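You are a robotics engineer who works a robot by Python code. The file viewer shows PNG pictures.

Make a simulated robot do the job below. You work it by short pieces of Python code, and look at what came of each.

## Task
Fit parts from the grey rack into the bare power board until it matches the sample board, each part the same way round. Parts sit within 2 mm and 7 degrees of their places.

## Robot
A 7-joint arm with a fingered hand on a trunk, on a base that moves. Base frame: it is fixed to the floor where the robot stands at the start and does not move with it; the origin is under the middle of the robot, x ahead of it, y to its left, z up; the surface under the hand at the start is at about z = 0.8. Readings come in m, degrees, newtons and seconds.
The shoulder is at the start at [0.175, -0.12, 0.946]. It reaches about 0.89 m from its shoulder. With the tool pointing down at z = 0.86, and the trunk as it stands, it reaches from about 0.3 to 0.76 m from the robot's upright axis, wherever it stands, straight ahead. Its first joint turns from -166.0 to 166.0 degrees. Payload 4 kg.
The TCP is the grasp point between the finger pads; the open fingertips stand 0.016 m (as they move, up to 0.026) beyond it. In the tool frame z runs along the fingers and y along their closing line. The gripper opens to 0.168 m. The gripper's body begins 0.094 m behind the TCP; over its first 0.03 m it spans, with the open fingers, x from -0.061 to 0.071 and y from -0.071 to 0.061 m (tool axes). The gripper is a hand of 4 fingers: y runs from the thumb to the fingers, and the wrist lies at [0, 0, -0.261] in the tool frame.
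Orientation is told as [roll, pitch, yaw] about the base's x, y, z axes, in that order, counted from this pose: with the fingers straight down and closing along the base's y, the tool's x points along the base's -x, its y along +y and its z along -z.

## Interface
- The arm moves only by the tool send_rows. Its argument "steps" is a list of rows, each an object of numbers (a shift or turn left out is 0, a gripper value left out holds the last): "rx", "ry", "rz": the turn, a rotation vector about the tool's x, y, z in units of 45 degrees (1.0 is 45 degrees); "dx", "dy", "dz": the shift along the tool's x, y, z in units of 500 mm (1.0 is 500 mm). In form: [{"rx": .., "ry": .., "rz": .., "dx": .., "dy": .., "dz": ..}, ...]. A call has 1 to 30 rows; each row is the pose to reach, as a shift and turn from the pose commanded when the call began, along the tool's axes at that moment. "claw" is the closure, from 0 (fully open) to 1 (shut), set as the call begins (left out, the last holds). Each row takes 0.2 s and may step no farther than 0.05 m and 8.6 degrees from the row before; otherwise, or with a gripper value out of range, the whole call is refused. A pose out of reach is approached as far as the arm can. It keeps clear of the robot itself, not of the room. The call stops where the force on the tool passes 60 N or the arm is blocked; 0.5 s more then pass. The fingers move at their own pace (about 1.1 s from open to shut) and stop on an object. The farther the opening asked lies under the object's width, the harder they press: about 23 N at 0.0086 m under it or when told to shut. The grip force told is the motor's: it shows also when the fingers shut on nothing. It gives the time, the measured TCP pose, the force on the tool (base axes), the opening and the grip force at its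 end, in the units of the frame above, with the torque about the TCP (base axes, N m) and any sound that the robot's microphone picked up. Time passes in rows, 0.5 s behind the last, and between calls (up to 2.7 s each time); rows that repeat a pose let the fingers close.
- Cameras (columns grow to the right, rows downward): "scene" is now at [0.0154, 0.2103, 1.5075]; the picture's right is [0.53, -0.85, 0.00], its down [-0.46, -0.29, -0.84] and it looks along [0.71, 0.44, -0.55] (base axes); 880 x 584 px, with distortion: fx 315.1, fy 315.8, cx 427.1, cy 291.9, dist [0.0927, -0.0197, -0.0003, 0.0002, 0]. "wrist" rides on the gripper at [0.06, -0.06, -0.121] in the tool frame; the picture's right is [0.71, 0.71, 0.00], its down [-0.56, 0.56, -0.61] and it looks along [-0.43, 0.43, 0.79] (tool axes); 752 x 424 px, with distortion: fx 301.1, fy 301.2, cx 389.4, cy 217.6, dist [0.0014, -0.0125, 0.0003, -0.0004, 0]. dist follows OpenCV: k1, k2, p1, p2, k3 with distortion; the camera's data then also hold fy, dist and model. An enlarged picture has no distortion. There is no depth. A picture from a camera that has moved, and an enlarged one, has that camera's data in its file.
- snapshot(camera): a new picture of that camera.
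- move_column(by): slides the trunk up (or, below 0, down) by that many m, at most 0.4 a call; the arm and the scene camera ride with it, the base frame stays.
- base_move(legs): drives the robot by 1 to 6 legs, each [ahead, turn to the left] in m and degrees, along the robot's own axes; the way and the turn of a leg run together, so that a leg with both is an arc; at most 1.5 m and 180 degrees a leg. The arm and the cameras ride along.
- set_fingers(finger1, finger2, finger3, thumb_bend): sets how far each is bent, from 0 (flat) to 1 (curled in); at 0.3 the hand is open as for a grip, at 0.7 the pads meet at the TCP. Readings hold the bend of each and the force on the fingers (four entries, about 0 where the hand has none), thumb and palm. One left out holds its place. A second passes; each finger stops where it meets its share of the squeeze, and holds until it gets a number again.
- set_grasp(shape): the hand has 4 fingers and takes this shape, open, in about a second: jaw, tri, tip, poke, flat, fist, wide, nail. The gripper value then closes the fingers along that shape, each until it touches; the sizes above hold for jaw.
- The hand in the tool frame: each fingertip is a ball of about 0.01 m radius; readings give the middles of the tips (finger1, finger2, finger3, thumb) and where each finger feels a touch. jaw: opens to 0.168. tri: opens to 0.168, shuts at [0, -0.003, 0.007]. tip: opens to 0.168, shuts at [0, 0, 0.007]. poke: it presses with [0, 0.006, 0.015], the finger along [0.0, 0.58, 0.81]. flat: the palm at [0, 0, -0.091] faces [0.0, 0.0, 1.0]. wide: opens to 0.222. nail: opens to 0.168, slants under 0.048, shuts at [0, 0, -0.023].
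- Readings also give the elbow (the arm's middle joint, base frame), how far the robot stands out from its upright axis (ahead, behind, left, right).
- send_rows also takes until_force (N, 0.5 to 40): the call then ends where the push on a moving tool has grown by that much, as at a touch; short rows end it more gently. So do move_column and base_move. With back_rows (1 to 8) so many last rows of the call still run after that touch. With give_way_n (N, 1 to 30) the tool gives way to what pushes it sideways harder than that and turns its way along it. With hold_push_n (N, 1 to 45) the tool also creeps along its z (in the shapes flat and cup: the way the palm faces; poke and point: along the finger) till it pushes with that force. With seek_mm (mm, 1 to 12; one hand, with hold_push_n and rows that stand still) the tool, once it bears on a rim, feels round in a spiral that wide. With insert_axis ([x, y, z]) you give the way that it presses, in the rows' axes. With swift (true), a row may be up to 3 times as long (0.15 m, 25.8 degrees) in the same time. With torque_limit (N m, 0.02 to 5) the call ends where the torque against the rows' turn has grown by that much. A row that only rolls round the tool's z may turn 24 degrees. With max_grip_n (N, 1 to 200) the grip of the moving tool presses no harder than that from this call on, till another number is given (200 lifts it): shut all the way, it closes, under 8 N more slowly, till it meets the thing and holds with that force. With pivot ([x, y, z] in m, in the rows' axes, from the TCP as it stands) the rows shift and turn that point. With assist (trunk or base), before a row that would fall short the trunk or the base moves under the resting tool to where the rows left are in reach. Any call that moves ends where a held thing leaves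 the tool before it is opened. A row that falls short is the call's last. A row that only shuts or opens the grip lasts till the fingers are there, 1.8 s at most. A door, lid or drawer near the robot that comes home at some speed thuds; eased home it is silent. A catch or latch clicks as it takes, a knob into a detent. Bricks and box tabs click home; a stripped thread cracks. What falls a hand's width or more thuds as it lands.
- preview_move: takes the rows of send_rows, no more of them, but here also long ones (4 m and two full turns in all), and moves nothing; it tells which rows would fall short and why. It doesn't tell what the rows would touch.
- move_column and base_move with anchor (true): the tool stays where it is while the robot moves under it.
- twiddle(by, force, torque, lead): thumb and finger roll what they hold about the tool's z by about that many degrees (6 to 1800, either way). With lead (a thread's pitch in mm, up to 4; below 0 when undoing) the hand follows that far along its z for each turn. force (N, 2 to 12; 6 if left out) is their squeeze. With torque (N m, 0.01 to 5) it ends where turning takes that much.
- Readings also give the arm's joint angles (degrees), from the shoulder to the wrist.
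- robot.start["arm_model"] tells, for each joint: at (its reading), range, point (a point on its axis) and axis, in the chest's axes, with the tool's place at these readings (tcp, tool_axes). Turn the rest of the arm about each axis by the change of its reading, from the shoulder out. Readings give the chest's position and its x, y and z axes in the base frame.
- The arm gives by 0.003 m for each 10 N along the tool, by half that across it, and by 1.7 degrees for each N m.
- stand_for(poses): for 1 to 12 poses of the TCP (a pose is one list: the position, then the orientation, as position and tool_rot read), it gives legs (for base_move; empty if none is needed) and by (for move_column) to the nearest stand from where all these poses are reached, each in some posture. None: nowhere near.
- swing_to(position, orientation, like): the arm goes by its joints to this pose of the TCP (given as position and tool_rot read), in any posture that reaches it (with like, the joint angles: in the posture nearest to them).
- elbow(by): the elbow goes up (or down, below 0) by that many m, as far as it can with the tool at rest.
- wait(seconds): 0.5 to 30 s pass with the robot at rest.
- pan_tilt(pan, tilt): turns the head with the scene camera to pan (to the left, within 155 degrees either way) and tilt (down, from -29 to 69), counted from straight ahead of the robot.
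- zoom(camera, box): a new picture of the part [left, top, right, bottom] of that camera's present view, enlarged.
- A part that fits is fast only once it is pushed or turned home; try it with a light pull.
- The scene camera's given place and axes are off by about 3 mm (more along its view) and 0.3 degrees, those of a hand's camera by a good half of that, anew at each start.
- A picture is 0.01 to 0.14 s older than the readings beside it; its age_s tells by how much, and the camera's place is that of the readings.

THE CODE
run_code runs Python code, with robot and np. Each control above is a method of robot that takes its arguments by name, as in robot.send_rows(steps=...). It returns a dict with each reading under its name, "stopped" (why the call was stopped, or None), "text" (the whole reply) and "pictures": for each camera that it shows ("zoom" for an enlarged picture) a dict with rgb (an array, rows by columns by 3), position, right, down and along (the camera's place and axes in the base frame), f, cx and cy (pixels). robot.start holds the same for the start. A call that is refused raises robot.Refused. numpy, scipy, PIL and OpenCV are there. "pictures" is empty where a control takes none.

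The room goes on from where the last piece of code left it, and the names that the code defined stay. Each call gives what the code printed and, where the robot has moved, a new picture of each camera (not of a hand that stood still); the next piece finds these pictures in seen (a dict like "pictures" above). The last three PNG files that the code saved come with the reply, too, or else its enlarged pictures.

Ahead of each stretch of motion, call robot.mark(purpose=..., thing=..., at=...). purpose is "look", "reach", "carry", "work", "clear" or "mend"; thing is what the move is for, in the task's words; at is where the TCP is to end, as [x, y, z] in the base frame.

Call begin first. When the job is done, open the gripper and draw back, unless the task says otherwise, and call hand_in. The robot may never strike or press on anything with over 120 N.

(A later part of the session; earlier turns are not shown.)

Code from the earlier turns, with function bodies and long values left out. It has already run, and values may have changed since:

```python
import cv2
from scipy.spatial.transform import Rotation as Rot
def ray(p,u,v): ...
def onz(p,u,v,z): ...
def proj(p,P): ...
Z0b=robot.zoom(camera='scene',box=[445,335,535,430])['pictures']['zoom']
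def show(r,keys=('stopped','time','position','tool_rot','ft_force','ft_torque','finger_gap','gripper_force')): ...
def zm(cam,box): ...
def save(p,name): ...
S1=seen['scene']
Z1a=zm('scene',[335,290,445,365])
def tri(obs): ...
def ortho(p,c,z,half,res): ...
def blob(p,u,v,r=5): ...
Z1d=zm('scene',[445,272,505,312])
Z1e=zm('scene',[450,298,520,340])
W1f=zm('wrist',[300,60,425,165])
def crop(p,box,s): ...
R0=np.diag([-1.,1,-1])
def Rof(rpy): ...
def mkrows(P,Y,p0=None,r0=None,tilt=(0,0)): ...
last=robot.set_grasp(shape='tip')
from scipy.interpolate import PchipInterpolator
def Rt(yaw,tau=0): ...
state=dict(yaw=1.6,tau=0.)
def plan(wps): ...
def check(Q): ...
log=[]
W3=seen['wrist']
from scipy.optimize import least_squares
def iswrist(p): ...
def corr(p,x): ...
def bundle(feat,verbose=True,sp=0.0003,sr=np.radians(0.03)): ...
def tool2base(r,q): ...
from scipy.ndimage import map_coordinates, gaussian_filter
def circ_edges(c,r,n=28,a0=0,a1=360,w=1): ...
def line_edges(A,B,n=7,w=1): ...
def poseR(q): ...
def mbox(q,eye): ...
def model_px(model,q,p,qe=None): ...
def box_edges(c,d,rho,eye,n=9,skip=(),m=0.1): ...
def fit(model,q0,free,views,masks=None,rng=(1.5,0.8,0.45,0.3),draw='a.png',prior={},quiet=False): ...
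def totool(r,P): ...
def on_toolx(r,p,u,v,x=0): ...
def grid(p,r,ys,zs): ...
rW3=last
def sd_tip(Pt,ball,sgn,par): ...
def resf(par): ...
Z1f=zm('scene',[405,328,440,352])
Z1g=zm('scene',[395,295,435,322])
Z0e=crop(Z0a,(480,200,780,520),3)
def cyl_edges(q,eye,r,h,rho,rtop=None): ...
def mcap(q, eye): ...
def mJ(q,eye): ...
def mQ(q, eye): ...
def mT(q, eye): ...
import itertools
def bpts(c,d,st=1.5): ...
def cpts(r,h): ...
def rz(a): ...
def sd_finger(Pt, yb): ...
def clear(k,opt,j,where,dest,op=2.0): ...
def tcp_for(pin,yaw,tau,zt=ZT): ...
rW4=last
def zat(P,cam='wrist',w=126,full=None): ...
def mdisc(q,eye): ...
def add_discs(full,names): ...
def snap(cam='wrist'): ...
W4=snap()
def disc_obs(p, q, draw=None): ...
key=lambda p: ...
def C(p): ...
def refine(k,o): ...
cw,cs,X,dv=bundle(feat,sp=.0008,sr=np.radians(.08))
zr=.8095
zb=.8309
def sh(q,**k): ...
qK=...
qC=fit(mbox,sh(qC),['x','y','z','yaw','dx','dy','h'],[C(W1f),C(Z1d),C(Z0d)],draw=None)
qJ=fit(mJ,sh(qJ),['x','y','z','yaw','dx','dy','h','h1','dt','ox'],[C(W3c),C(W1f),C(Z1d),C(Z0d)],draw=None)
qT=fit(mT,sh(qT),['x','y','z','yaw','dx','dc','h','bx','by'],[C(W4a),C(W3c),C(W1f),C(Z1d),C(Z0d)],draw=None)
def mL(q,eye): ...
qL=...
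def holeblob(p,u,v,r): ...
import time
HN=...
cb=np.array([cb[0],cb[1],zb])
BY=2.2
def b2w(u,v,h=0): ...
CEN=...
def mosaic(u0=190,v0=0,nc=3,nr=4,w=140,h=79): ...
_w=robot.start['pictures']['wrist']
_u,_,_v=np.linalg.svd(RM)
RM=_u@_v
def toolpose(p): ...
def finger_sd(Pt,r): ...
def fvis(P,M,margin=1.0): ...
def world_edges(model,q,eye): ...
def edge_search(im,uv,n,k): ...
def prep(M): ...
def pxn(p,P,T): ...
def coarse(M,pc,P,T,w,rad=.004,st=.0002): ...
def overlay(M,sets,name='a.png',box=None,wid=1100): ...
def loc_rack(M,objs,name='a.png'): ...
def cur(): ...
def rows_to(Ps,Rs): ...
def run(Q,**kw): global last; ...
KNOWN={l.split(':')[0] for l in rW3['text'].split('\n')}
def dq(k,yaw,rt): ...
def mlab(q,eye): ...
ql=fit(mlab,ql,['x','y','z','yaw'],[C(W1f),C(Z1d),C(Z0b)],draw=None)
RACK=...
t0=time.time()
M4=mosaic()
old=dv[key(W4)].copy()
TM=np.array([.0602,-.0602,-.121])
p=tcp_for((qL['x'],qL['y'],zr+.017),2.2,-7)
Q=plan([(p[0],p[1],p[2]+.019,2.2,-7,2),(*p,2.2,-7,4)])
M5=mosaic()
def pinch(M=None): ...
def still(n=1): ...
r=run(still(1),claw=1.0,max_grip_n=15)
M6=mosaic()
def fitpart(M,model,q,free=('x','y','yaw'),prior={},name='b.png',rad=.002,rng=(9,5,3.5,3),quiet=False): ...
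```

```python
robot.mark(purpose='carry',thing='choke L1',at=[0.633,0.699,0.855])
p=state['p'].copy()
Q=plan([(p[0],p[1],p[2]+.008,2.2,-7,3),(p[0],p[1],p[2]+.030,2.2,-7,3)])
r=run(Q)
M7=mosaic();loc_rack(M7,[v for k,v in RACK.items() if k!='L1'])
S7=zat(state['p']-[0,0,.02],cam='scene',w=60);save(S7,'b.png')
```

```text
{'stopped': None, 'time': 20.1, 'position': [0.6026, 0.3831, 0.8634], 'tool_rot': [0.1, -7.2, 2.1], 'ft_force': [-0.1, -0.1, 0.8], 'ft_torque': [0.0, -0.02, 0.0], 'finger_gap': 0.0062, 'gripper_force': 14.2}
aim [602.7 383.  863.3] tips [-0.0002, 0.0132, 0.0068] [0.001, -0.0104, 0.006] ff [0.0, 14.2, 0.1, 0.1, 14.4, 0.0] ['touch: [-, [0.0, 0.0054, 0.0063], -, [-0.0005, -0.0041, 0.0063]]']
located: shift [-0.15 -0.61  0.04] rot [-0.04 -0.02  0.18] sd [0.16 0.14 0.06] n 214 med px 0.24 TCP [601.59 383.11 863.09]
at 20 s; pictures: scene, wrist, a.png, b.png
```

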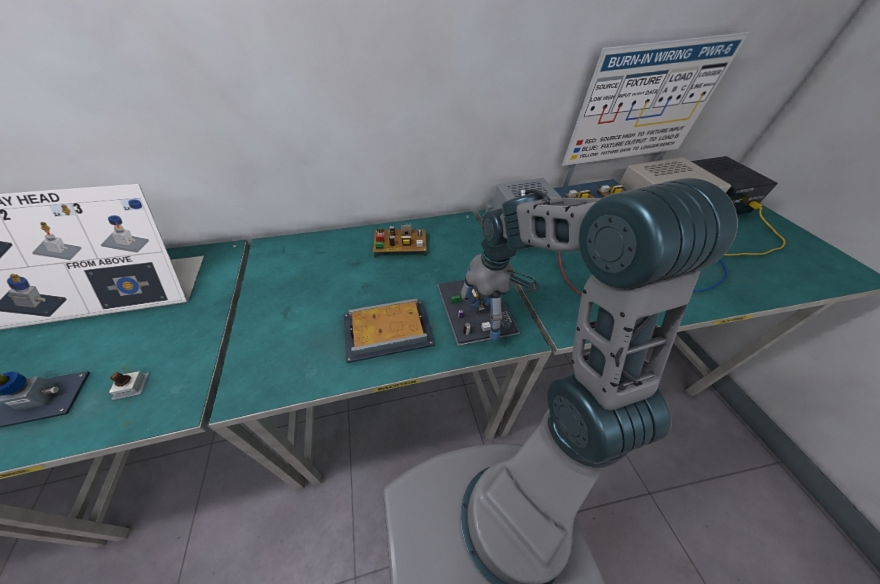

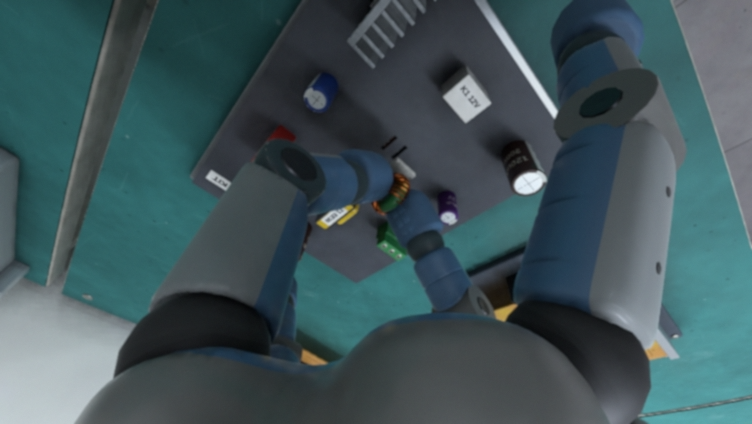

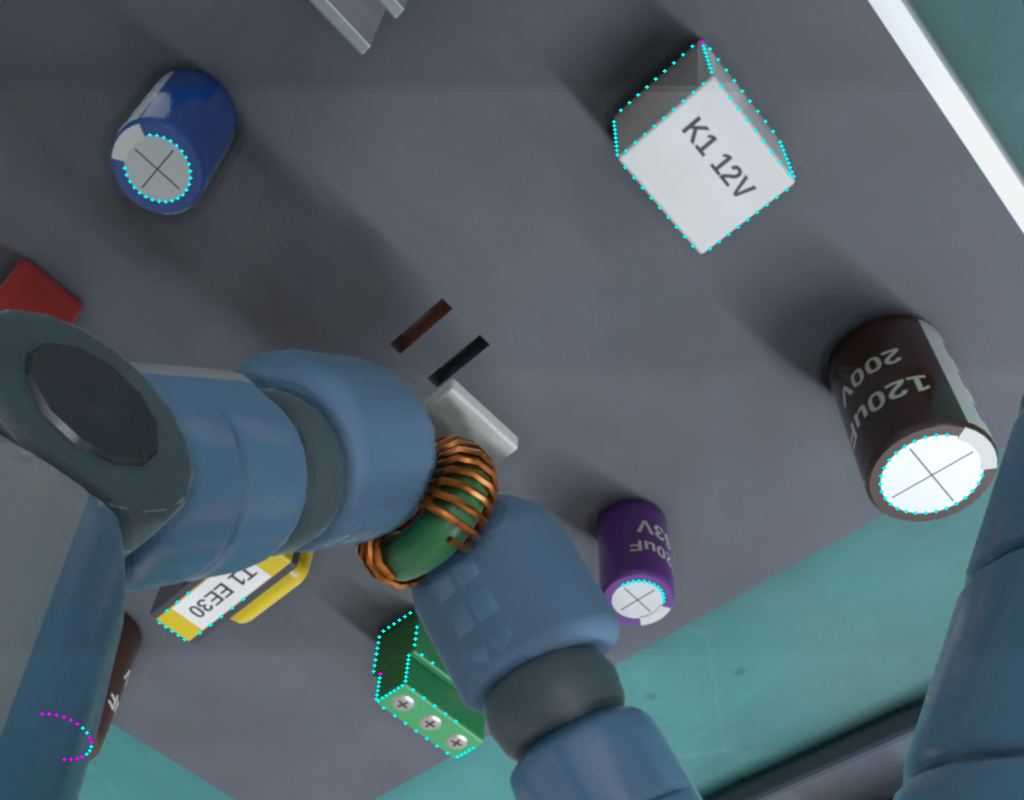

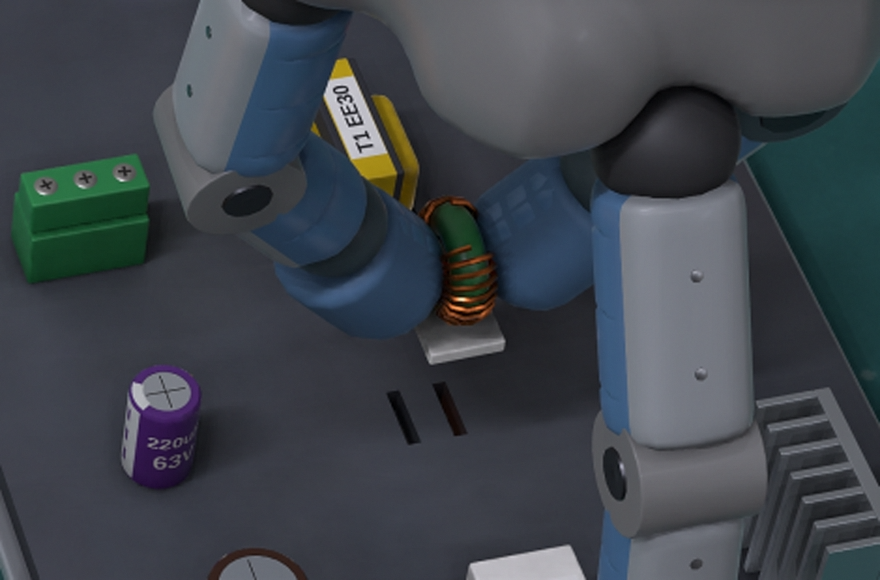

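```python
print(last['text'])
for r_ in log: print(r_['time'],r_['bend'],r_['fingertips'][0],r_['fingertips'][2],r_['finger_gap'])
S7f=snap('scene');print(S7f['position'],S7f['along'],S1['position'],S1['along'])
```

```text
time: 20.1
position: [0.6026, 0.3831, 0.8634]
tool_rot: [0.1, -7.2, 2.1]
ft_force: [-0.1, -0.1, 0.8]
ft_torque: [0.0, -0.02, 0.0]
finger_gap: 0.0062
gripper_force: 14.2
shape: tip
bend: [0.26, 0.69, 0.27, 0.69]
finger forces: [0.0, 14.2, 0.1, 0.1, 14.4, 0.0]
fingertips: [[0.098, -0.0001, 0.0038], [-0.0002, 0.0132, 0.0068], [-0.0962, 0.0003, 0.0044], [0.001, -0.0104, 0.006]]
touch: [-, [0.0, 0.0054, 0.0063], -, [-0.0005, -0.0041, 0.0063]]
joint angles: [59.0, -65.8, 10.8, 119.1, 0.9, 42.9, -84.4]
elbow: [0.3282, 0.346, 1.2793]
joints allow a turn about the tool's z of: [260.0, -90.0]
trunk travel left (down, up): [-0.51, 0.08]
robot x, y, heading: [0.0982, 0.4717, 1.6]
stands out: [0.613, 0.255, 0.267, 0.267]
chest position: [0.0971, 0.4722, 1.0268]
chest axes: [[0.9996, 0.0277, -0.0001], [-0.0277, 0.9996, 0.0], [0.0001, 0.0, 1.0]]
head pan, tilt: [-12.1, 48.1]
14.1 [0.05, 0.61, 0.05, 0.63] [0.1242, -0.0007, -0.0133] [-0.124, -0.0001, -0.0129] 0.0327
15.6 [0.05, 0.66, 0.06, 0.67] [0.1238, -0.0005, -0.0113] [-0.123, 0.0002, -0.0125] 0.0144
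17.2 [0.05, 0.65, 0.05, 0.66] [0.1238, -0.0005, -0.0113] [-0.1238, -0.0006, -0.0122] 0.0194
18.5 [0.13, 0.69, 0.13, 0.69] [0.115, 0.0004, -0.0054] [-0.1151, 0.0007, -0.0051] 0.0062
20.1 [0.26, 0.69, 0.27, 0.69] [0.098, -0.0001, 0.0038] [-0.0962, 0.0003, 0.0044] 0.0062
[0.1095 0.6202 1.4861] [ 0.6567 -0.1213 -0.7443] [0.1094 0.6202 1.4856] [ 0.6568 -0.1212 -0.7443]
at 20 s; pictures: none, as the robot has not moved
```

```python
last=robot.set_fingers(finger1=0.0,finger3=0.0,finger2=0.76,thumb_bend=0.76);log.append(last);print(last['text'])
```

```text
time: 21.1
position: [0.6024, 0.3831, 0.8634]
tool_rot: [0.1, -7.2, 2.1]
ft_force: [-0.5, -0.5, 0.0]
mean force: [0.0, -0.13, -0.01]
ft_torque: [0.01, -0.02, 0.01]
finger_gap: 0.1034
gripper_force: 8.3
shape: fingers
bend: [0.11, 0.67, 0.12, 0.73]
finger forces: [0.0, 8.3, 0.0, 0.1, 8.4, 0.1]
fingertips: [[0.1166, -0.0001, -0.0088], [0.0004, 0.0165, 0.0072], [-0.1157, -0.0006, -0.0055], [0.0, -0.0086, 0.0055]]
touch: [-, [-0.0006, 0.009, 0.0064], -, [0.0, -0.0011, 0.0053]]
joint angles: [59.0, -65.8, 10.8, 119.1, 0.9, 43.0, -84.4]
elbow: [0.3282, 0.346, 1.2793]
trunk travel left (down, up): [-0.51, 0.08]
robot x, y, heading: [0.0982, 0.4717, 1.6]
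stands out: [0.631, 0.255, 0.267, 0.267]
chest position: [0.0971, 0.4723, 1.0269]
chest axes: [[0.9996, 0.0277, 0.0], [-0.0277, 0.9996, 0.0], [0.0, 0.0, 1.0]]
head pan, tilt: [-12.1, 48.1]
at 21 s; pictures: scene, wrist
```

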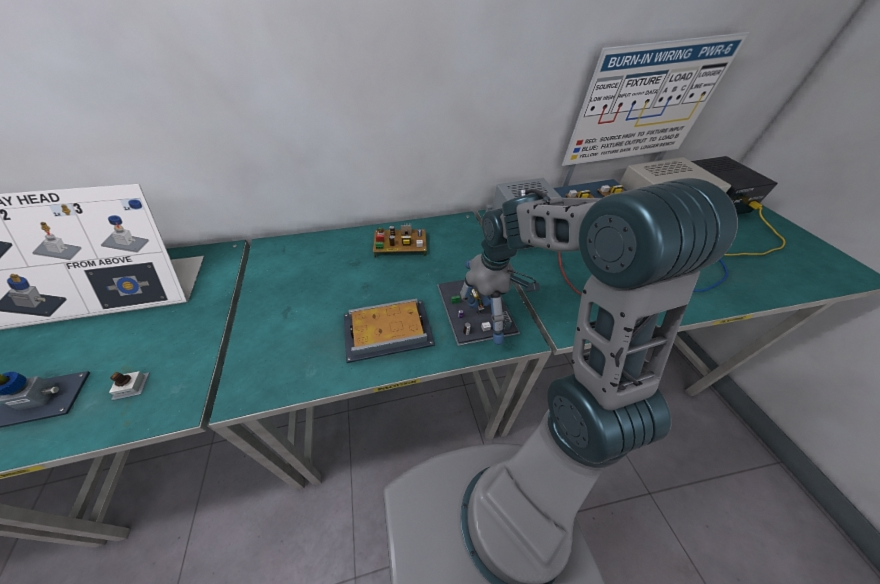

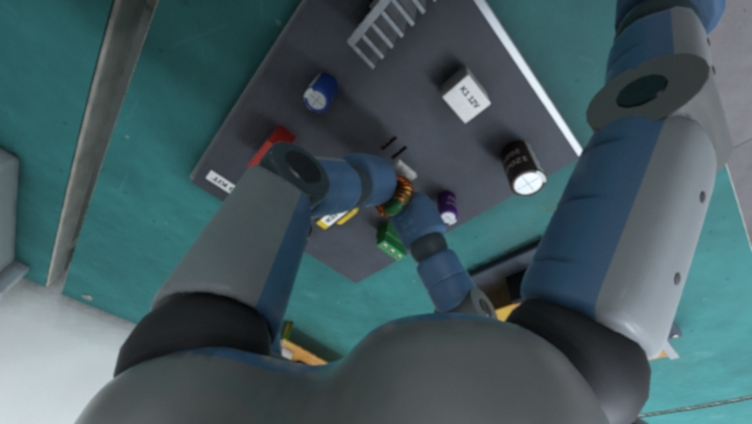

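```python
M8=mosaic();loc_rack(M8,[v for k,v in RACK.items() if k!='L1'],name=None)
S8=zat(state['p']-[0,0,.02],cam='scene',w=60);save(S8,'b.png')
def cut(M,P,half=230):
    u,v=proj(C(M),P)[0].astype(int);return M['rgb'][v-half:v+half,u-half:u+half]
ims=[cut(M,toolpose(M)[0]+toolpose(M)[1]@[0,0,.012]) for M in(M5,M7,M8)]
save(np.hstack(ims),'a.png')
```

```text
located: shift [-0.1  -0.66  0.1 ] rot [-0.05 -0.02  0.19] sd [0.15 0.15 0.06] n 221 med px 0.24 TCP [601.39 383.1  863.14]
at 21 s; pictures: b.png, a.png
```

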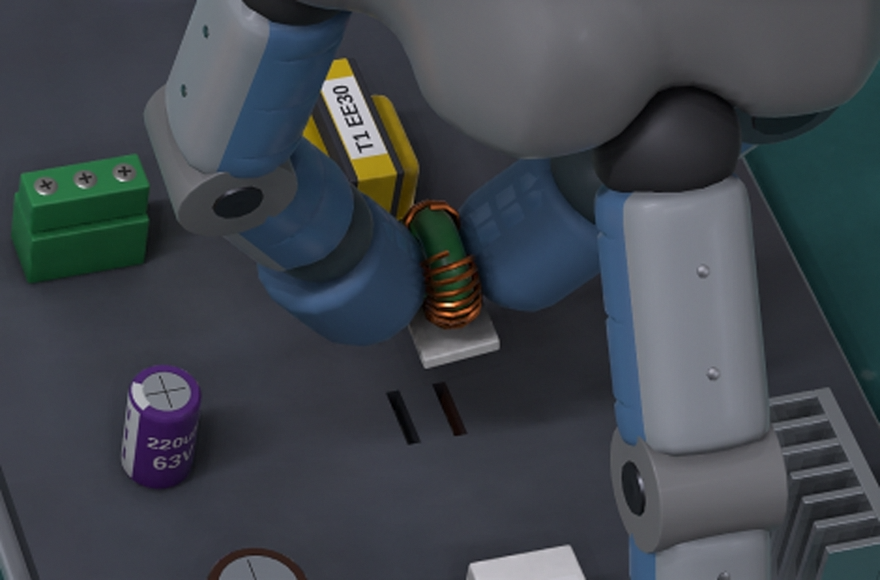

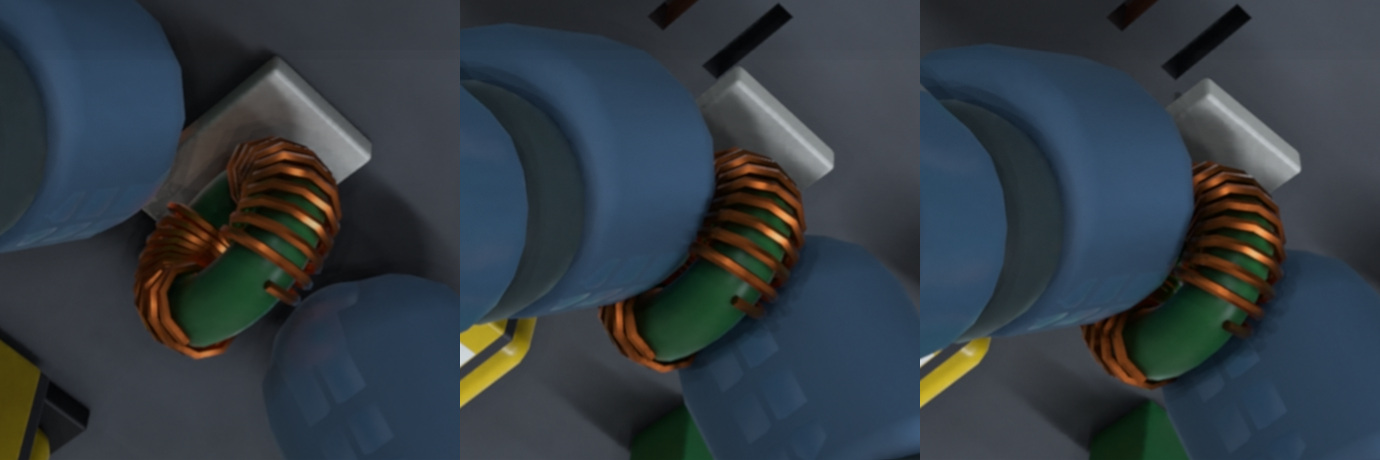

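```python
def sd_box(P,c,d):
    q=np.abs(P-c)-np.array(d)/2;return np.linalg.norm(np.maximum(q,0),axis=-1)+np.minimum(q.max(-1),0)
def sdL(P): return np.minimum(sd_box(P,[0,0,.0015],[.0218,.0139,.003]),np.hypot(np.hypot(P[...,0],P[...,2]-.0138)-.0075,P[...,1])-.0043)
def learn(p,q,sdf,tol=.0008,thr=.25,vis=None,step=5,sig=1.3):
    """edge points of the part in view p (already corrected), put on its proxy surface; part frame"""
    R=poseR(q);o=np.array([q['x'],q['y'],q['z']]);im=cv2.GaussianBlur(np.sqrt(p['rgb'].astype(np.float32)+4),(0,0),sig)
    gx=cv2.Sobel(im,cv2.CV_32F,1,0)/8;gy=cv2.Sobel(im,cv2.CV_32F,0,1)/8
    a=(gx*gx).sum(2);b=(gx*gy).sum(2);c=(gy*gy).sum(2);th=.5*np.arctan2(2*b,a-c);mag=np.sqrt((a+c)/2+np.hypot((a-c)/2,b))
    cr=proj(p,np.array(list(itertools.product((-.02,.02),(-.02,.02),(0,.038))))@R.T+o);l,t=np.maximum(cr.min(0).astype(int),5);r_,bb=np.minimum(cr.max(0).astype(int),np.array(im.shape[1::-1])-6)
    yy,xx=np.mgrid[t:bb,l:r_];m=mag[yy,xx];nx,ny=np.cos(th[yy,xx]),np.sin(th[yy,xx])
    m1=map_coordinates(mag,[yy+ny,xx+nx],order=1);m2=map_coordinates(mag,[yy-ny,xx-nx],order=1);k=(m>thr)&(m>=m1)&(m>=m2)
    off=((m1-m2)/(2*(2*m-m1-m2)+1e-9))[k];n=np.stack([nx[k],ny[k]],1);uv=np.stack([xx[k],yy[k]],1)+n*off[:,None];m=m[k]
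    keep=[];used=set()
    for i in np.argsort(-m):
        kk=tuple((uv[i]//step).astype(int))
        if kk not in used: used.add(kk);keep.append(i)
    uv,n=uv[keep],n[keep];A=np.array([p['right'],p['down'],p['along']]).T
    dirs=lambda uv:(np.c_[(uv-[p['cx'],p['cy']])/p['f'],np.ones(len(uv))]@A.T)@R
    D=dirs(uv);e=R.T@(p['position']-o);z0=(o-p['position'])@p['along'];zs=np.arange(z0-.045,z0+.025,.0002)
    sdv=sdf(e+D[:,None]*zs[None,:,None]);hit=(sdv<0).any(1);i=np.where(hit,(sdv<0).argmax(1),sdv.argmin(1));ok=sdv.min(1)<tol
    P=e+D*zs[i][:,None];P2=e+dirs(uv+np.stack([-n[:,1],n[:,0]],1))*zs[i][:,None];T=P2-P;T/=np.linalg.norm(T,axis=1)[:,None]
    if vis is not None: ok&=fvis(P@R.T+o,vis,.8)
    gcol=np.stack([map_coordinates(gx[...,c],uv.T[::-1],order=1)*n[:,0]+map_coordinates(gy[...,c],uv.T[::-1],order=1)*n[:,1] for c in range(3)],1)
    return P[ok],T[ok],gcol[ok]/np.linalg.norm(gcol[ok],axis=1)[:,None]
def track(views,q,prior,name='a.png',rng=(8,5,3,2.5),free=('x','y','z','rx','ry','yaw'),quiet=False):
    """views: (corrected picture, learned edges, occlusion function)"""
    q=dict(q);q.setdefault('rx',0.);q.setdefault('ry',0.);sc=np.array([1. if k in('yaw','rx','ry') else 1e-3 for k in free])
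    W=lambda q,P:P@poseR(q).T+[q['x'],q['y'],q['z']]
    ims=[cv2.GaussianBlur(np.sqrt(v[0]['rgb'].astype(np.float32)+4),(0,0),1.3) for v in views]
    for rg in rng:
        ob=[]
        for (p,(P,T,G),vf),im in zip(views,ims):
            uv,n=pxn(p,W(q,P),T@poseR(q).T);n=-n;s=np.arange(-rg-1,rg+1.01,.25);Gd=uv[:,None]+n[:,None]*s[None,:,None]
            g=np.stack([map_coordinates(im[...,c],[Gd[...,1],Gd[...,0]],order=1,mode='nearest') for c in range(3)],-1)
            gr=((g[:,8:]-g[:,:-8])*G[:,None]).sum(-1);ss=s[4:-4];i=(gr*np.exp(-.5*(ss/rg)**2)).argmax(1);st=gr[np.arange(len(i)),i]
            w=((i>0)&(i<len(ss)-1)&(st>.25))*np.minimum(1,st/.8)*vf(W(q,P));ob.append((uv+n*ss[i][:,None],n,w))
        def f(x):
            qq=dict(q);qq.update({k:q[k]+x[j]*sc[j] for j,k in enumerate(free)})
            return np.concatenate([((proj(v[0],W(qq,v[1][0]))-m)*n).sum(1)*w/2 for v,(m,n,w) in zip(views,ob)]+[np.atleast_1d(prior(qq))])
        x=np.zeros(len(free));e=f(x);Jm=np.stack([(f(np.eye(len(x))[j]*.01)-e)/.01 for j in range(len(x))],1);ne=sum(len(o[0]) for o in ob)
        for it in range(6):
            e=f(x);wt=1/(1+(e/(rg/6))**2);wt[ne:]=1;Hm=Jm.T@(Jm*wt[:,None])+1e-3*np.eye(len(x));x=x-np.linalg.solve(Hm,Jm.T@(wt*e))
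        q.update({k:q[k]+x[j]*sc[j] for j,k in enumerate(free)})
    sd=np.sqrt(np.diag(np.linalg.inv(Hm)));tiles=[]
    if not quiet: print('track',{k:(round(float(q[k]/sc[j]),2),round(float(sd[j]),2)) for j,k in enumerate(free)},'n',[int((o[2]>0).sum()) for o in ob],'med px',(np.median(np.abs(e[:ne][e[:ne]!=0]))*2).round(2))
    for (p,(P,T,G),vf),(m,n,w) in zip(views,ob):
        uv=proj(p,W(q,P));c=(uv.max(0)+uv.min(0))/2;S=560;k=S/np.ptp(uv,axis=0).max()/1.15;Mx=np.array([[k,0,S/2-k*c[0]],[0,k,S/2-k*c[1]]])
        im=(255*(cv2.warpAffine(p['rgb'],Mx,(S,S),flags=cv2.INTER_CUBIC)/255.)**.7).astype(np.uint8)
        for a,ww in zip(uv,w): cv2.circle(im,tuple(np.round((Mx@np.r_[a,1])*16).astype(int).tolist()),18,(0,255,255) if ww>0 else (255,0,255),-1,cv2.LINE_AA,4)
        tiles.append(im)
    if name: save(np.hstack(tiles),name)
    q['_cost']=float((wt[:ne]*(e[:ne]!=0)).sum());return q
def svis(P,M,S,margin=.8):
    o,R=toolpose(M);e=(S['position']-o)@R;Pt=(P-o)@R;d=e-Pt;d/=np.linalg.norm(d,axis=1)[:,None]
    G=Pt[:,None]+d[:,None]*np.linspace(.0005,.09,60)[None,:,None]
    return finger_sd(G.reshape(-1,3),M['r']).reshape(len(P),-1).min(1)>margin
def loc_scene(S,objs):
    kk=key(S);dv[kk]=dv[key(Z1a)].copy();im=prep(S);H,Wd=im.shape[:2]
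    E=[world_edges(m,q,C(S)['position']) for m,q in objs];P,T,w=[np.concatenate([e[i] for e in E]) for i in range(3)]
    uv=proj(C(S),P);ok=(w>0)&(uv[:,0]>10)&(uv[:,1]>10)&(uv[:,0]<Wd-10)&(uv[:,1]<H-10);P,T,w=P[ok],T[ok],w[ok];x0=dv[kk].copy()
    A=np.array([S['right'],S['down'],S['along']]).T;dv[kk][:3]-=A.T@coarse(S,C(S),P,T,w,rad=.003)
    for rg in(4,3,2.5):
        uv,n=pxn(C(S),P,T);m,ww=edge_search(im,uv,n,rg);ww=ww*w
        f=lambda x:np.r_[((proj(corr(S,cs+x),P)-m)*n).sum(1)*ww,(x[:3]-x0[:3])/.0008,(x[3:]-x0[3:])/np.radians(.02)]
        s=least_squares(f,dv[kk],x_scale=1e-3,loss='cauchy',f_scale=.7);dv[kk]=s.x
    print('scene shift',((s.x-x0)[:3]*1e3).round(2),'n',(ww>0).sum(),'med',np.median(np.abs(s.fun[:-6][ww>0])).round(2))
LW=learn(C(M5),qL,sdL,vis=M5);LS=learn(C(Z1e),qL,sdL,step=3)
loc_scene(S8,[RACK['J1'],RACK['P']])
o5,R5=toolpose(M5);o8,R8=toolpose(M8)
def guess(q,Ma,Mb,dy=0,rx=0,ry=0,hc=.017):
    oa,Ra=toolpose(Ma);ob_,Rb=toolpose(Mb);Tm=Rb@Ra.T;c=np.array([q['x'],q['y'],q['z']])+poseR(q)@[0,0,hc]
    c=ob_+Tm@(c-oa)+Rb@[0,dy,0];Rn=Rot.from_rotvec([rx,ry,0],degrees=True).as_matrix()@Tm@poseR(q);return setpose(q,c-Rn@[0,0,hc],Rn)
def setpose(q,o,R):
    ax=np.cross([0,0,1.],R[:,2]);ang=np.degrees(np.arcsin(min(1,np.linalg.norm(ax))));rv=ax/(np.linalg.norm(ax)+1e-12)*ang
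    Ry=Rot.from_rotvec(rv,degrees=True).as_matrix().T@R
    return dict(q,x=o[0],y=o[1],z=o[2],rx=rv[0],ry=rv[1],yaw=np.degrees(np.arctan2(Ry[1,0],Ry[0,0])))
V=[(C(M8),LW,lambda P:fvis(P,M8,.5)),(C(S8),LS,lambda P:svis(P,M8,C(S8),.3))]
res_=[track(V,guess(qL,M5,M8,dy=.0037,rx=rx),lambda q:0*q['x'],name=None,rng=(5,3,2.5)) for rx in(-3,-5,-7,-9)]
print([round(q['_cost']) for q in res_]);q8=track(V,max(res_,key=lambda q:q['_cost']),lambda q:0*q['x'],rng=(3,2.5))
```

```text
scene shift [ 0.05 -0.04  0.  ] n 114 med 0.23
track {'x': (602.4, 0.04), 'y': (385.95, 0.11), 'z': (839.68, 0.07), 'rx': (-4.22, 0.29), 'ry': (0.6, 0.1), 'yaw': (3.06, 0.28)} n [429, 410] med px 0.47
track {'x': (602.18, 0.03), 'y': (384.79, 0.06), 'z': (840.39, 0.05), 'rx': (-7.98, 0.16), 'ry': (0.17, 0.08), 'yaw': (1.25, 0.22)} n [612, 460] med px 0.4
track {'x': (602.11, 0.03), 'y': (384.69, 0.06), 'z': (840.58, 0.05), 'rx': (-8.47, 0.15), 'ry': (0.06, 0.08), 'yaw': (1.34, 0.21)} n [666, 462] med px 0.36
track {'x': (602.12, 0.03), 'y': (384.68, 0.06), 'z': (840.55, 0.05), 'rx': (-8.56, 0.15), 'ry': (0.1, 0.08), 'yaw': (1.58, 0.22)} n [660, 461] med px 0.35
[581, 784, 839, 838]
track {'x': (602.08, 0.03), 'y': (384.62, 0.06), 'z': (840.69, 0.05), 'rx': (-8.84, 0.15), 'ry': (0.02, 0.08), 'yaw': (1.11, 0.22)} n [705, 461] med px 0.33
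at 21 s; pictures: a.png
```

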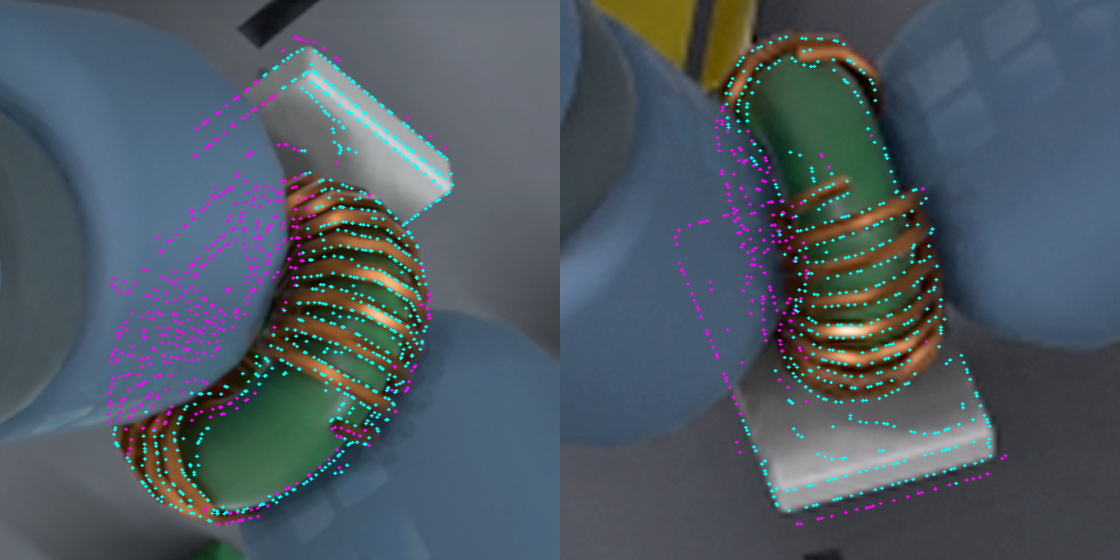

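```python
for i in range(4): q8=track(V,q8,lambda q:0*q['x'],rng=(4,3,2.5),name='b.png' if i==3 else None)
def Rt(yaw,tau=0,phi=0): return rz(yaw)@R0@Rot.from_euler('y',tau,degrees=True).as_matrix()@Rot.from_euler('x',phi,degrees=True).as_matrix()
def angles(R,near):
    a=Rot.from_matrix(R0.T@R).as_euler('ZYX',degrees=True);y=-a[0];y+=360*np.round((near-y)/360);return np.array([y,a[1],a[2]])
state['a']=np.array([state['yaw'],state['tau'],0.])
def here(): return np.r_[state['p'],state['a']]
def plan(wps):
    K=[here()]+[np.array(w[0],float) for w in wps];T=np.r_[0,np.cumsum([w[1] for w in wps])]
    Q=PchipInterpolator(np.r_[-1.0,T,T[-1]+1.0],np.array([K[0]]+K+[K[-1]]))(np.arange(1,T[-1]+1))
    d=np.diff(np.vstack([here(),Q]),axis=0);print('rows',len(Q),'max step mm',(np.linalg.norm(d[:,:3],axis=1).max()*1e3).round(1),'deg',np.linalg.norm(d[:,3:],axis=1).max().round(1));return Q
def rows_to(Q):
    Rc=Rt(*state['a']);rows=[]
    for q in Q:
        d=Rc.T@(q[:3]-state['p'])/0.5;rv=Rot.from_matrix(Rc.T@Rt(*q[3:])).as_rotvec(degrees=True)/45
        rows.append(dict(dx=float(d[0]),dy=float(d[1]),dz=float(d[2]),rx=float(rv[0]),ry=float(rv[1]),rz=float(rv[2])))
    return rows
def report(r):
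    print('t',r['time'],'stop:',r['stopped'],'pos',r['position'],r['tool_rot'],'F',r['ft_force'],'T',r['ft_torque'],'gap',r['finger_gap'],'grip',r['gripper_force'])
    print('  bend',r['bend'],'tips',r['fingertips'][1],r['fingertips'][3],'ff',r['finger forces'],[l for l in r['text'].split('\n') if l.split(':')[0] not in KNOWN])
def run(Q,**kw):
    global last
    r=robot.send_rows(steps=rows_to(Q),**kw);last=r;log.append(r)
    state['a']=Q[-1,3:].copy();state['p']=Q[-1,:3].copy() if not r['stopped'] else np.array(r['position'])
    print('aim',(Q[-1,:3]*1e3).round(1),Q[-1,3:].round(1));report(r);return r
def still(n=1): return np.array([here()]*n)
def pinch():
    t=np.array(last['fingertips']);return state['p']+Rt(*state['a'])@((t[1]+t[3])/2)
def aim(q,o,yaw,near):
    """tool pose that brings the part from pose q to upright at o with that yaw"""
    D=rz(yaw)@poseR(q).T
    return np.r_[np.array(o)+D@(state['p']-[q['x'],q['y'],q['z']]),angles(D@Rt(*state['a']),near)]
def up(w,dz): w=np.array(w,float);w[2]+=dz;return w
def mix(a,b,s,z=None,sa=None):
    w=a+(b-a)*s
    if sa is not None: w[3:]=a[3:]+(b[3:]-a[3:])*sa
    if z is not None: w[2]=z
    return w
state['p']=toolpose(M8)[0]
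g=aim(q8,b2w(*CEN['L1'],14),2.2-90,-88);h=here();print(g)
Q=plan([(mix(h,g,.06,h[2]+.024),3),(mix(h,g,.55,h[2]+.035),5),(mix(h,g,.98,g[2]+.014),5),(g,3)])
r=run(Q)
```

```text
track {'x': (602.05, 0.03), 'y': (384.59, 0.06), 'z': (840.78, 0.05), 'rx': (-9.09, 0.15), 'ry': (-0.09, 0.08), 'yaw': (1.04, 0.22)} n [708, 459] med px 0.28
track {'x': (602.04, 0.03), 'y': (384.58, 0.06), 'z': (840.82, 0.05), 'rx': (-9.18, 0.15), 'ry': (-0.13, 0.08), 'yaw': (1.01, 0.22)} n [692, 459] med px 0.26
track {'x': (602.04, 0.03), 'y': (384.58, 0.06), 'z': (840.83, 0.05), 'rx': (-9.2, 0.15), 'ry': (-0.14, 0.08), 'yaw': (1.01, 0.22)} n [696, 460] med px 0.26
track {'x': (602.03, 0.03), 'y': (384.58, 0.06), 'z': (840.84, 0.05), 'rx': (-9.2, 0.15), 'ry': (-0.15, 0.08), 'yaw': (1.03, 0.22)} n [698, 460] med px 0.26
[  0.628    0.699    0.8667 -87.7757  -7.109   -9.2753]
rows 16 max step mm 37.7 deg 10.7
Traceback (most recent call last):
  File "code36", line 41, in <module>
    r=run(Q)
  File "code36", line 22, in run
    r=robot.send_rows(steps=rows_to(Q),**kw);last=r;log.append(r)
Refused: row 6 steps farther than a row can; nothing moved
at 21 s; pictures: scene, wrist, b.png
```

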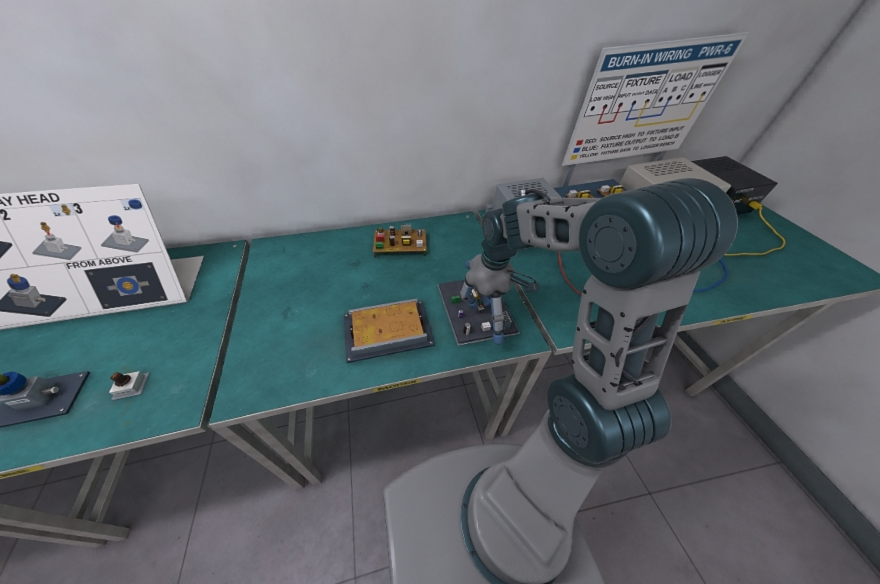

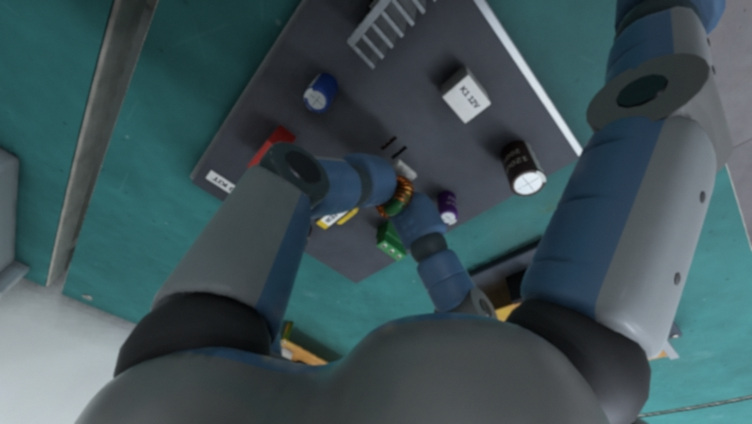

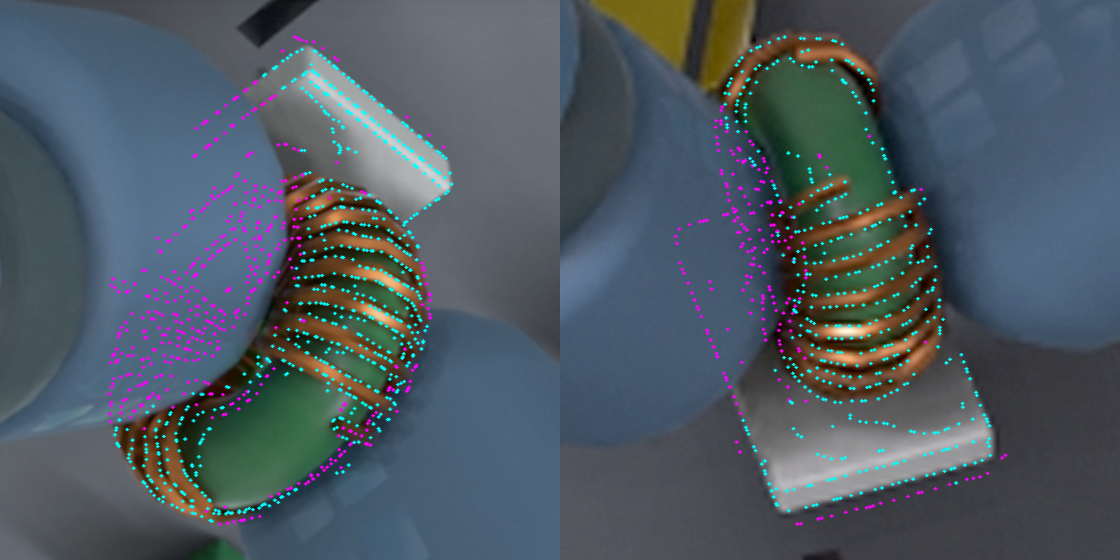

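```python
Q=plan([(mix(h,g,.06,h[2]+.024,.1),3),(mix(h,g,.55,h[2]+.035,.55),6),(mix(h,g,.98,g[2]+.014,.97),6),(g,3)])
r=run(Q)
def loc_board(M,name='a.png',skip=(),hide=None):
    kk=key(M);dv[kk]=np.zeros(6);H,Wd=M['rgb'].shape[:2]
    P=np.array([b2w(*h_) for k in HN if k not in skip for h_ in HN[k]]);uv=proj(C(M),P)
    ok=(uv[:,0]>40)&(uv[:,1]>40)&(uv[:,0]<Wd-40)&(uv[:,1]<H-40)&fvis(P,M,1.5)
    if hide is not None: ok&=hide(P)
    P=P[ok];g=np.log(M['rgb'][...,0].astype(np.float32)+8);dog=cv2.GaussianBlur(g,(0,0),14)-cv2.GaussianBlur(g,(0,0),3.5)
    uv=proj(C(M),P);jx=(proj(C(M),P+[1e-3,0,0])-uv)*1e3;jy=(proj(C(M),P+[0,1e-3,0])-uv)*1e3;best=(-9,0,0)
    for dx in np.arange(-.0045,.0046,.0002):
        for dy in np.arange(-.0045,.0046,.0002):
            u=np.round(uv+jx*dx+jy*dy).astype(int);sc=np.clip(dog[u[:,1].clip(0,H-1),u[:,0].clip(0,Wd-1)],0,.6).sum()
            if sc>best[0]:best=(sc,dx,dy)
    A=np.array([M['right'],M['down'],M['along']]).T;dv[kk][:3]=-A.T@[best[1],best[2],0]
    for it in range(3):
        uv=proj(C(M),P);rr=(1600/((P-M['position'])@M['along'])*.0015).astype(int);m=[holeblob(M,*a,int(r_)) for a,r_ in zip(uv,rr)]
        m=np.array([a if a is not None else (0,0) for a in m]);ww=(np.linalg.norm(m-uv,axis=1)<(9,4,2.5)[it])&(dog[m[:,1].astype(int),m[:,0].astype(int)]>.15)
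        f=lambda x:np.r_[((proj(corr(M,cw+x),P)-m)*ww[:,None]).ravel()/.7,x[:3]/.0015,x[3:]/np.radians(.07)]
        s=least_squares(f,dv[kk],x_scale=1e-3,loss='soft_l1',f_scale=1.5);dv[kk]=s.x
    sd=np.sqrt(np.diag(np.linalg.inv(s.jac.T@s.jac)));o,R=toolpose(M);state['p']=o;uv=proj(C(M),P)
    print('board: shift',(A@s.x[:3]*1e3).round(2),'rot',np.degrees(s.x[3:]).round(2),'sd',(sd[:3]*1e3).round(2),'n',ww.sum(),'/',len(ww),'rms px',np.sqrt(((uv-m)[ww]**2).mean()).round(2),'TCP',(o*1e3).round(2),angles(R,state['a'][0]).round(2))
    if name: overlay(M,[(uv[ww],(0,255,255))]+([(uv[~ww],(255,0,255))] if (~ww).any() else []),name,box=[200,0,2100,1500])
M9=mosaic();loc_board(M9)
```

```text
rows 18 max step mm 31.2 deg 7.9
aim [628.  699.  866.7] [-87.8  -7.1  -9.3]
t 23.3 stop: stopped in row 9: the held thing left the tool; the commanded pose is now the measured one pos [0.6153, 0.5096, 0.8971] [4.0, -7.3, -34.6] F [-0.3, 0.4, -0.3] T [-0.11, -0.01, -0.02] gap 0.1097 grip 0.0
  bend [0.06, 0.69, 0.0, 0.74] tips [0.0002, 0.0121, 0.0064] [0.0001, -0.0015, 0.0034] ff [0.1, 0.1, 0.0, 0.1, 0.0, 0.1] ['stopped in row 9: the held thing left the tool; the commanded pose is now the measured one']
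board: shift [ 1.16 -1.41 -0.51] rot [-0.02  0.05 -0.05] sd [0.22 0.25 0.18] n 14 / 14 rms px 0.14 TCP [614.41 509.5  897.11] [-34.55  -7.3   -4.03]
at 23 s; pictures: scene, wrist, a.png
```

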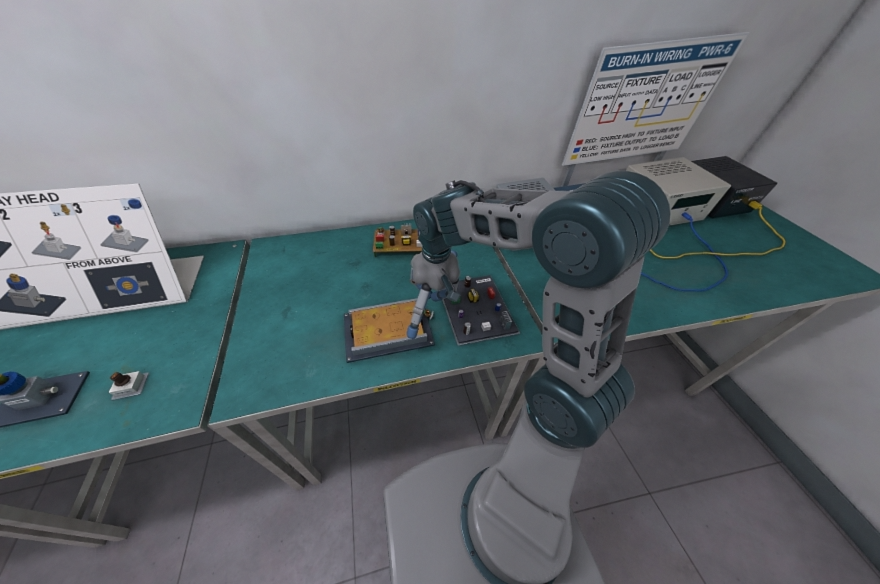

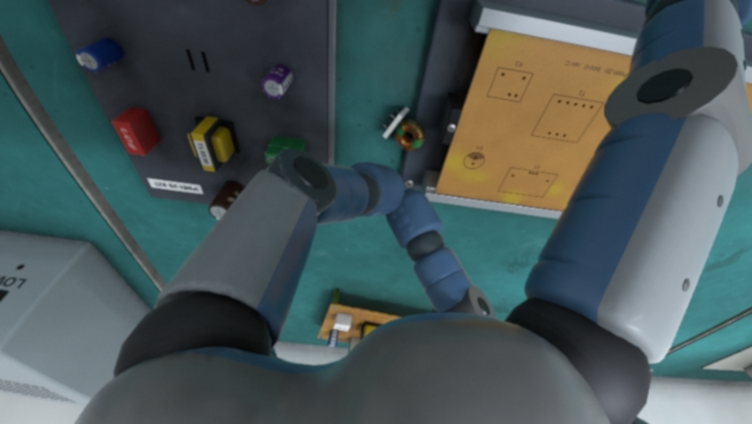

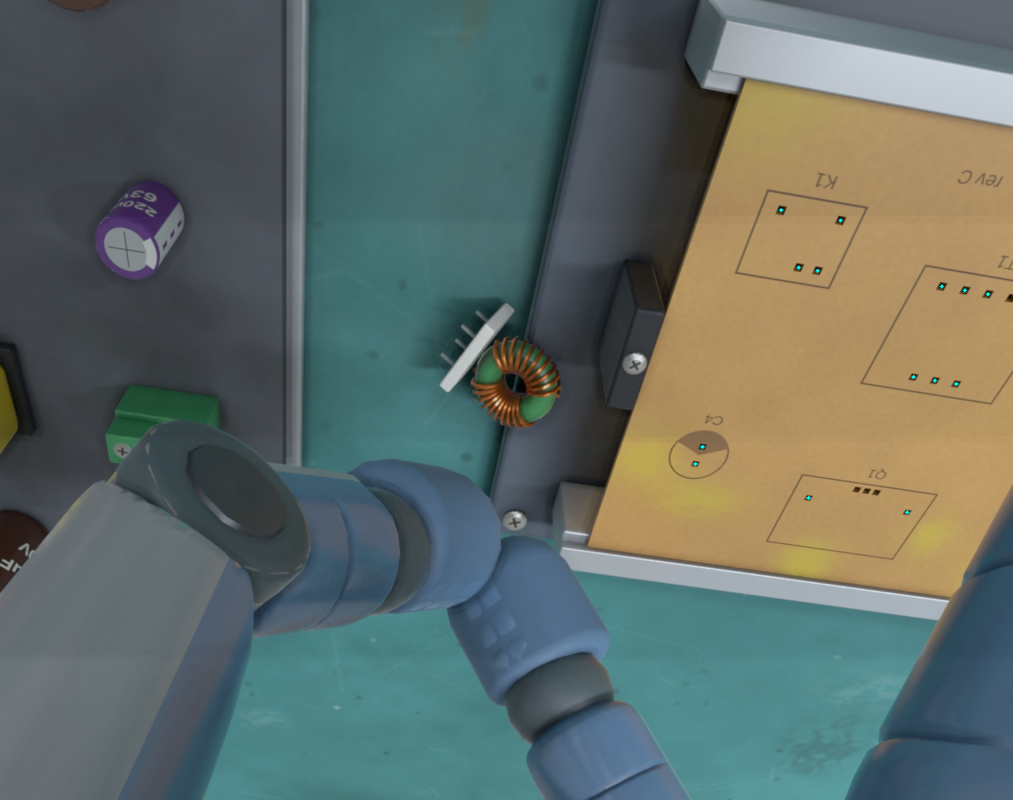

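```python
state['a']=angles(toolpose(M9)[1],-35)
print(last['text'])
S9=zat([.61,.525,.81],cam='scene',w=50);save(S9,'b.png')
W9=zm('wrist',[360,85,460,165]);save(W9,'a.png')
dv[key(S9)]=dv[key(Z1a)].copy()
print(key(W9)==key(M9))
```

```text
time: 23.3
position: [0.6153, 0.5096, 0.8971]
tool_rot: [4.0, -7.3, -34.6]
ft_force: [-0.3, 0.4, -0.3]
ft_torque: [-0.11, -0.01, -0.02]
finger_gap: 0.1097
gripper_force: 0.0
shape: fingers
bend: [0.06, 0.69, 0.0, 0.74]
finger forces: [0.1, 0.1, 0.0, 0.1, 0.0, 0.1]
fingertips: [[0.1231, -0.0005, -0.0127], [0.0002, 0.0121, 0.0064], [-0.1256, 0.0004, -0.0155], [0.0001, -0.0015, 0.0034]]
joint angles: [45.8, -72.8, 9.2, 113.5, 7.2, 50.1, -32.9]
elbow: [0.3429, 0.3969, 1.2793]
joints allow a turn about the tool's z of: [210.0, -140.0]
trunk travel left (down, up): [-0.51, 0.08]
robot x, y, heading: [0.0982, 0.4717, 1.6]
stands out: [0.634, 0.255, 0.267, 0.267]
chest position: [0.0976, 0.4731, 1.0261]
chest axes: [[0.9996, 0.0275, -0.0003], [-0.0275, 0.9996, -0.0011], [0.0003, 0.0011, 1.0]]
head pan, tilt: [-12.1, 48.1]
stopped in row 9: the held thing left the tool; the commanded pose is now the measured one
True
at 23 s; pictures: b.png, a.png
```

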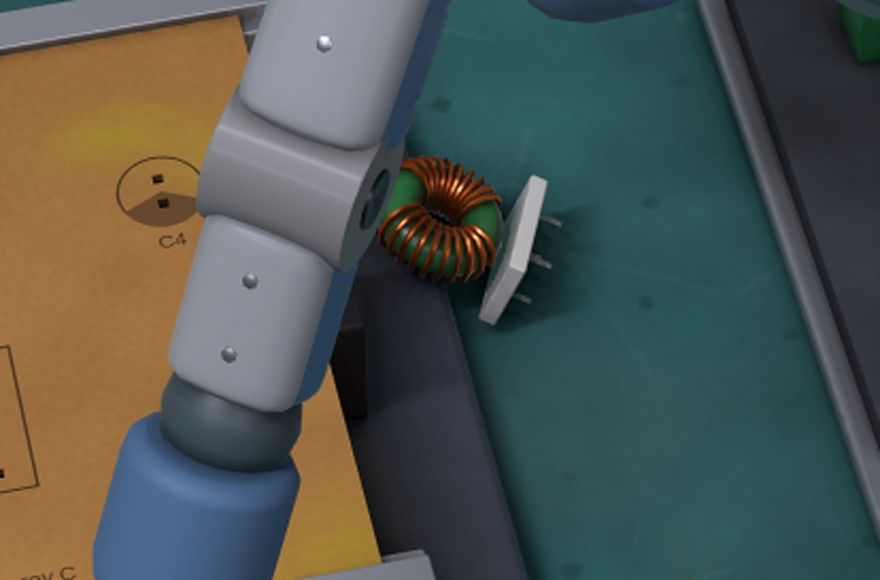

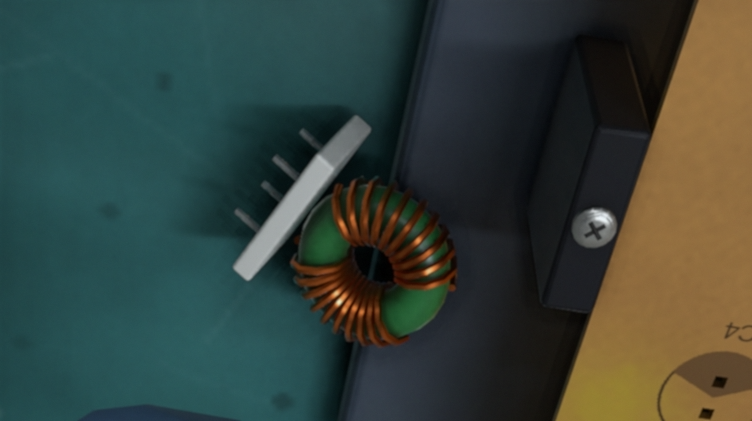

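```python
hb=np.array([holeblob(S9,157.5,179,8),holeblob(S9,163,203,8)]);print('scene check',[((onz(C(S9),*a,zb)-b2w(*h_))*1e3).round(2) for a,h_ in zip(hb,HN['C4'])])
d=np.mean([onz(C(S9),*a,zb)-b2w(*h_) for a,h_ in zip(hb,HN['C4'])],0);dv[key(S9)][:3]-=np.array([S9['right'],S9['down'],S9['along']])@d
prs=dict(pb=((356,115),(494,325)),pt=((319,152),(526,271)),pf=((233,267),(548,179)),rb=((371,128),(479,318)),rt=((335,168),(511,266)),rf=((247,281),(533,176)),pin_ln=((301,130),(530,302)),pin_un=((274,158),(550,265)),pin_uf=((236,211),(561,224)),spot1=((164,81),(646,303)),spot2=((110,211),(652,203)),spot3=((283,401),(440,105)),hole=((373,264),(441,212)))
Y={}
for k,(a,b) in prs.items(): Y[k],e=tri([(C(W9),*a),(C(S9),*b)]);print(k,(Y[k]*1e3).round(1),e)
loc={'pb':(-10.8,-6.9,0),'pt':(-10.8,6.9,0),'pf':(10.8,6.9,0),'rb':(-10.8,-6.9,3),'rt':(-10.8,6.9,3),'rf':(10.8,6.9,3)}
ux=Y['pf']+Y['rf']-Y['pt']-Y['rt'];ux/=np.linalg.norm(ux);uy=Y['pt']+Y['rt']-Y['pb']-Y['rb'];uy-=ux*(ux@uy);uy/=np.linalg.norm(uy);print(ux,uy,np.cross(ux,uy))
print('fixture screws',tri([(C(Z1f),586,324),(C(Z0e),263,912)]),tri([(C(Z1g),526,177),(C(Z0e),761,229)]),'plate corner',tri([(C(Z1g),566,155),(C(Z0e),828,232)]))
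```

```text
scene check [array([-0.22,  0.6 ,  0.  ]), array([-0.2 ,  0.64,  0.  ])]
pb [610.2 517.1 802.9] [0.06 0.06]
pt [609.2 512.2 817.2] [0.01 0.01]
pf [629.4 504.5 813.9] [0.04 0.04]
rb [611.  519.4 804.2] [0.01 0.01]
rt [610.6 514.5 817.4] [0.16 0.16]
rf [631.6 506.7 812.7] [0.19 0.19]
pin_ln [613.9 510.4 802.5] [0.03 0.03]
pin_un [614.2 507.2 811.1] [0.02 0.02]
pin_uf [623.4 503.6 809.5] [0.11 0.11]
spot1 [612.3 491.5 799.8] [0.02 0.02]
spot2 [632.4 486.4 799.8] [0.2 0.2]
spot3 [659.6 516.7 799.2] [0.04 0.04]
hole [624.6 522.9 815.2] [0.32 0.32]
[ 0.9203 -0.3462 -0.1823] [ 0.0446 -0.37    0.9279] [-0.3888 -0.8621 -0.3251]
fixture screws (array([0.5361, 0.5287, 0.8091]), array([0.21, 0.21])) (array([0.6721, 0.5339, 0.8088]), array([0.2, 0.2])) plate corner (array([0.6766, 0.5263, 0.808 ]), array([0.51, 0.51]))
at 23 s; pictures: none, as the robot has not moved
```

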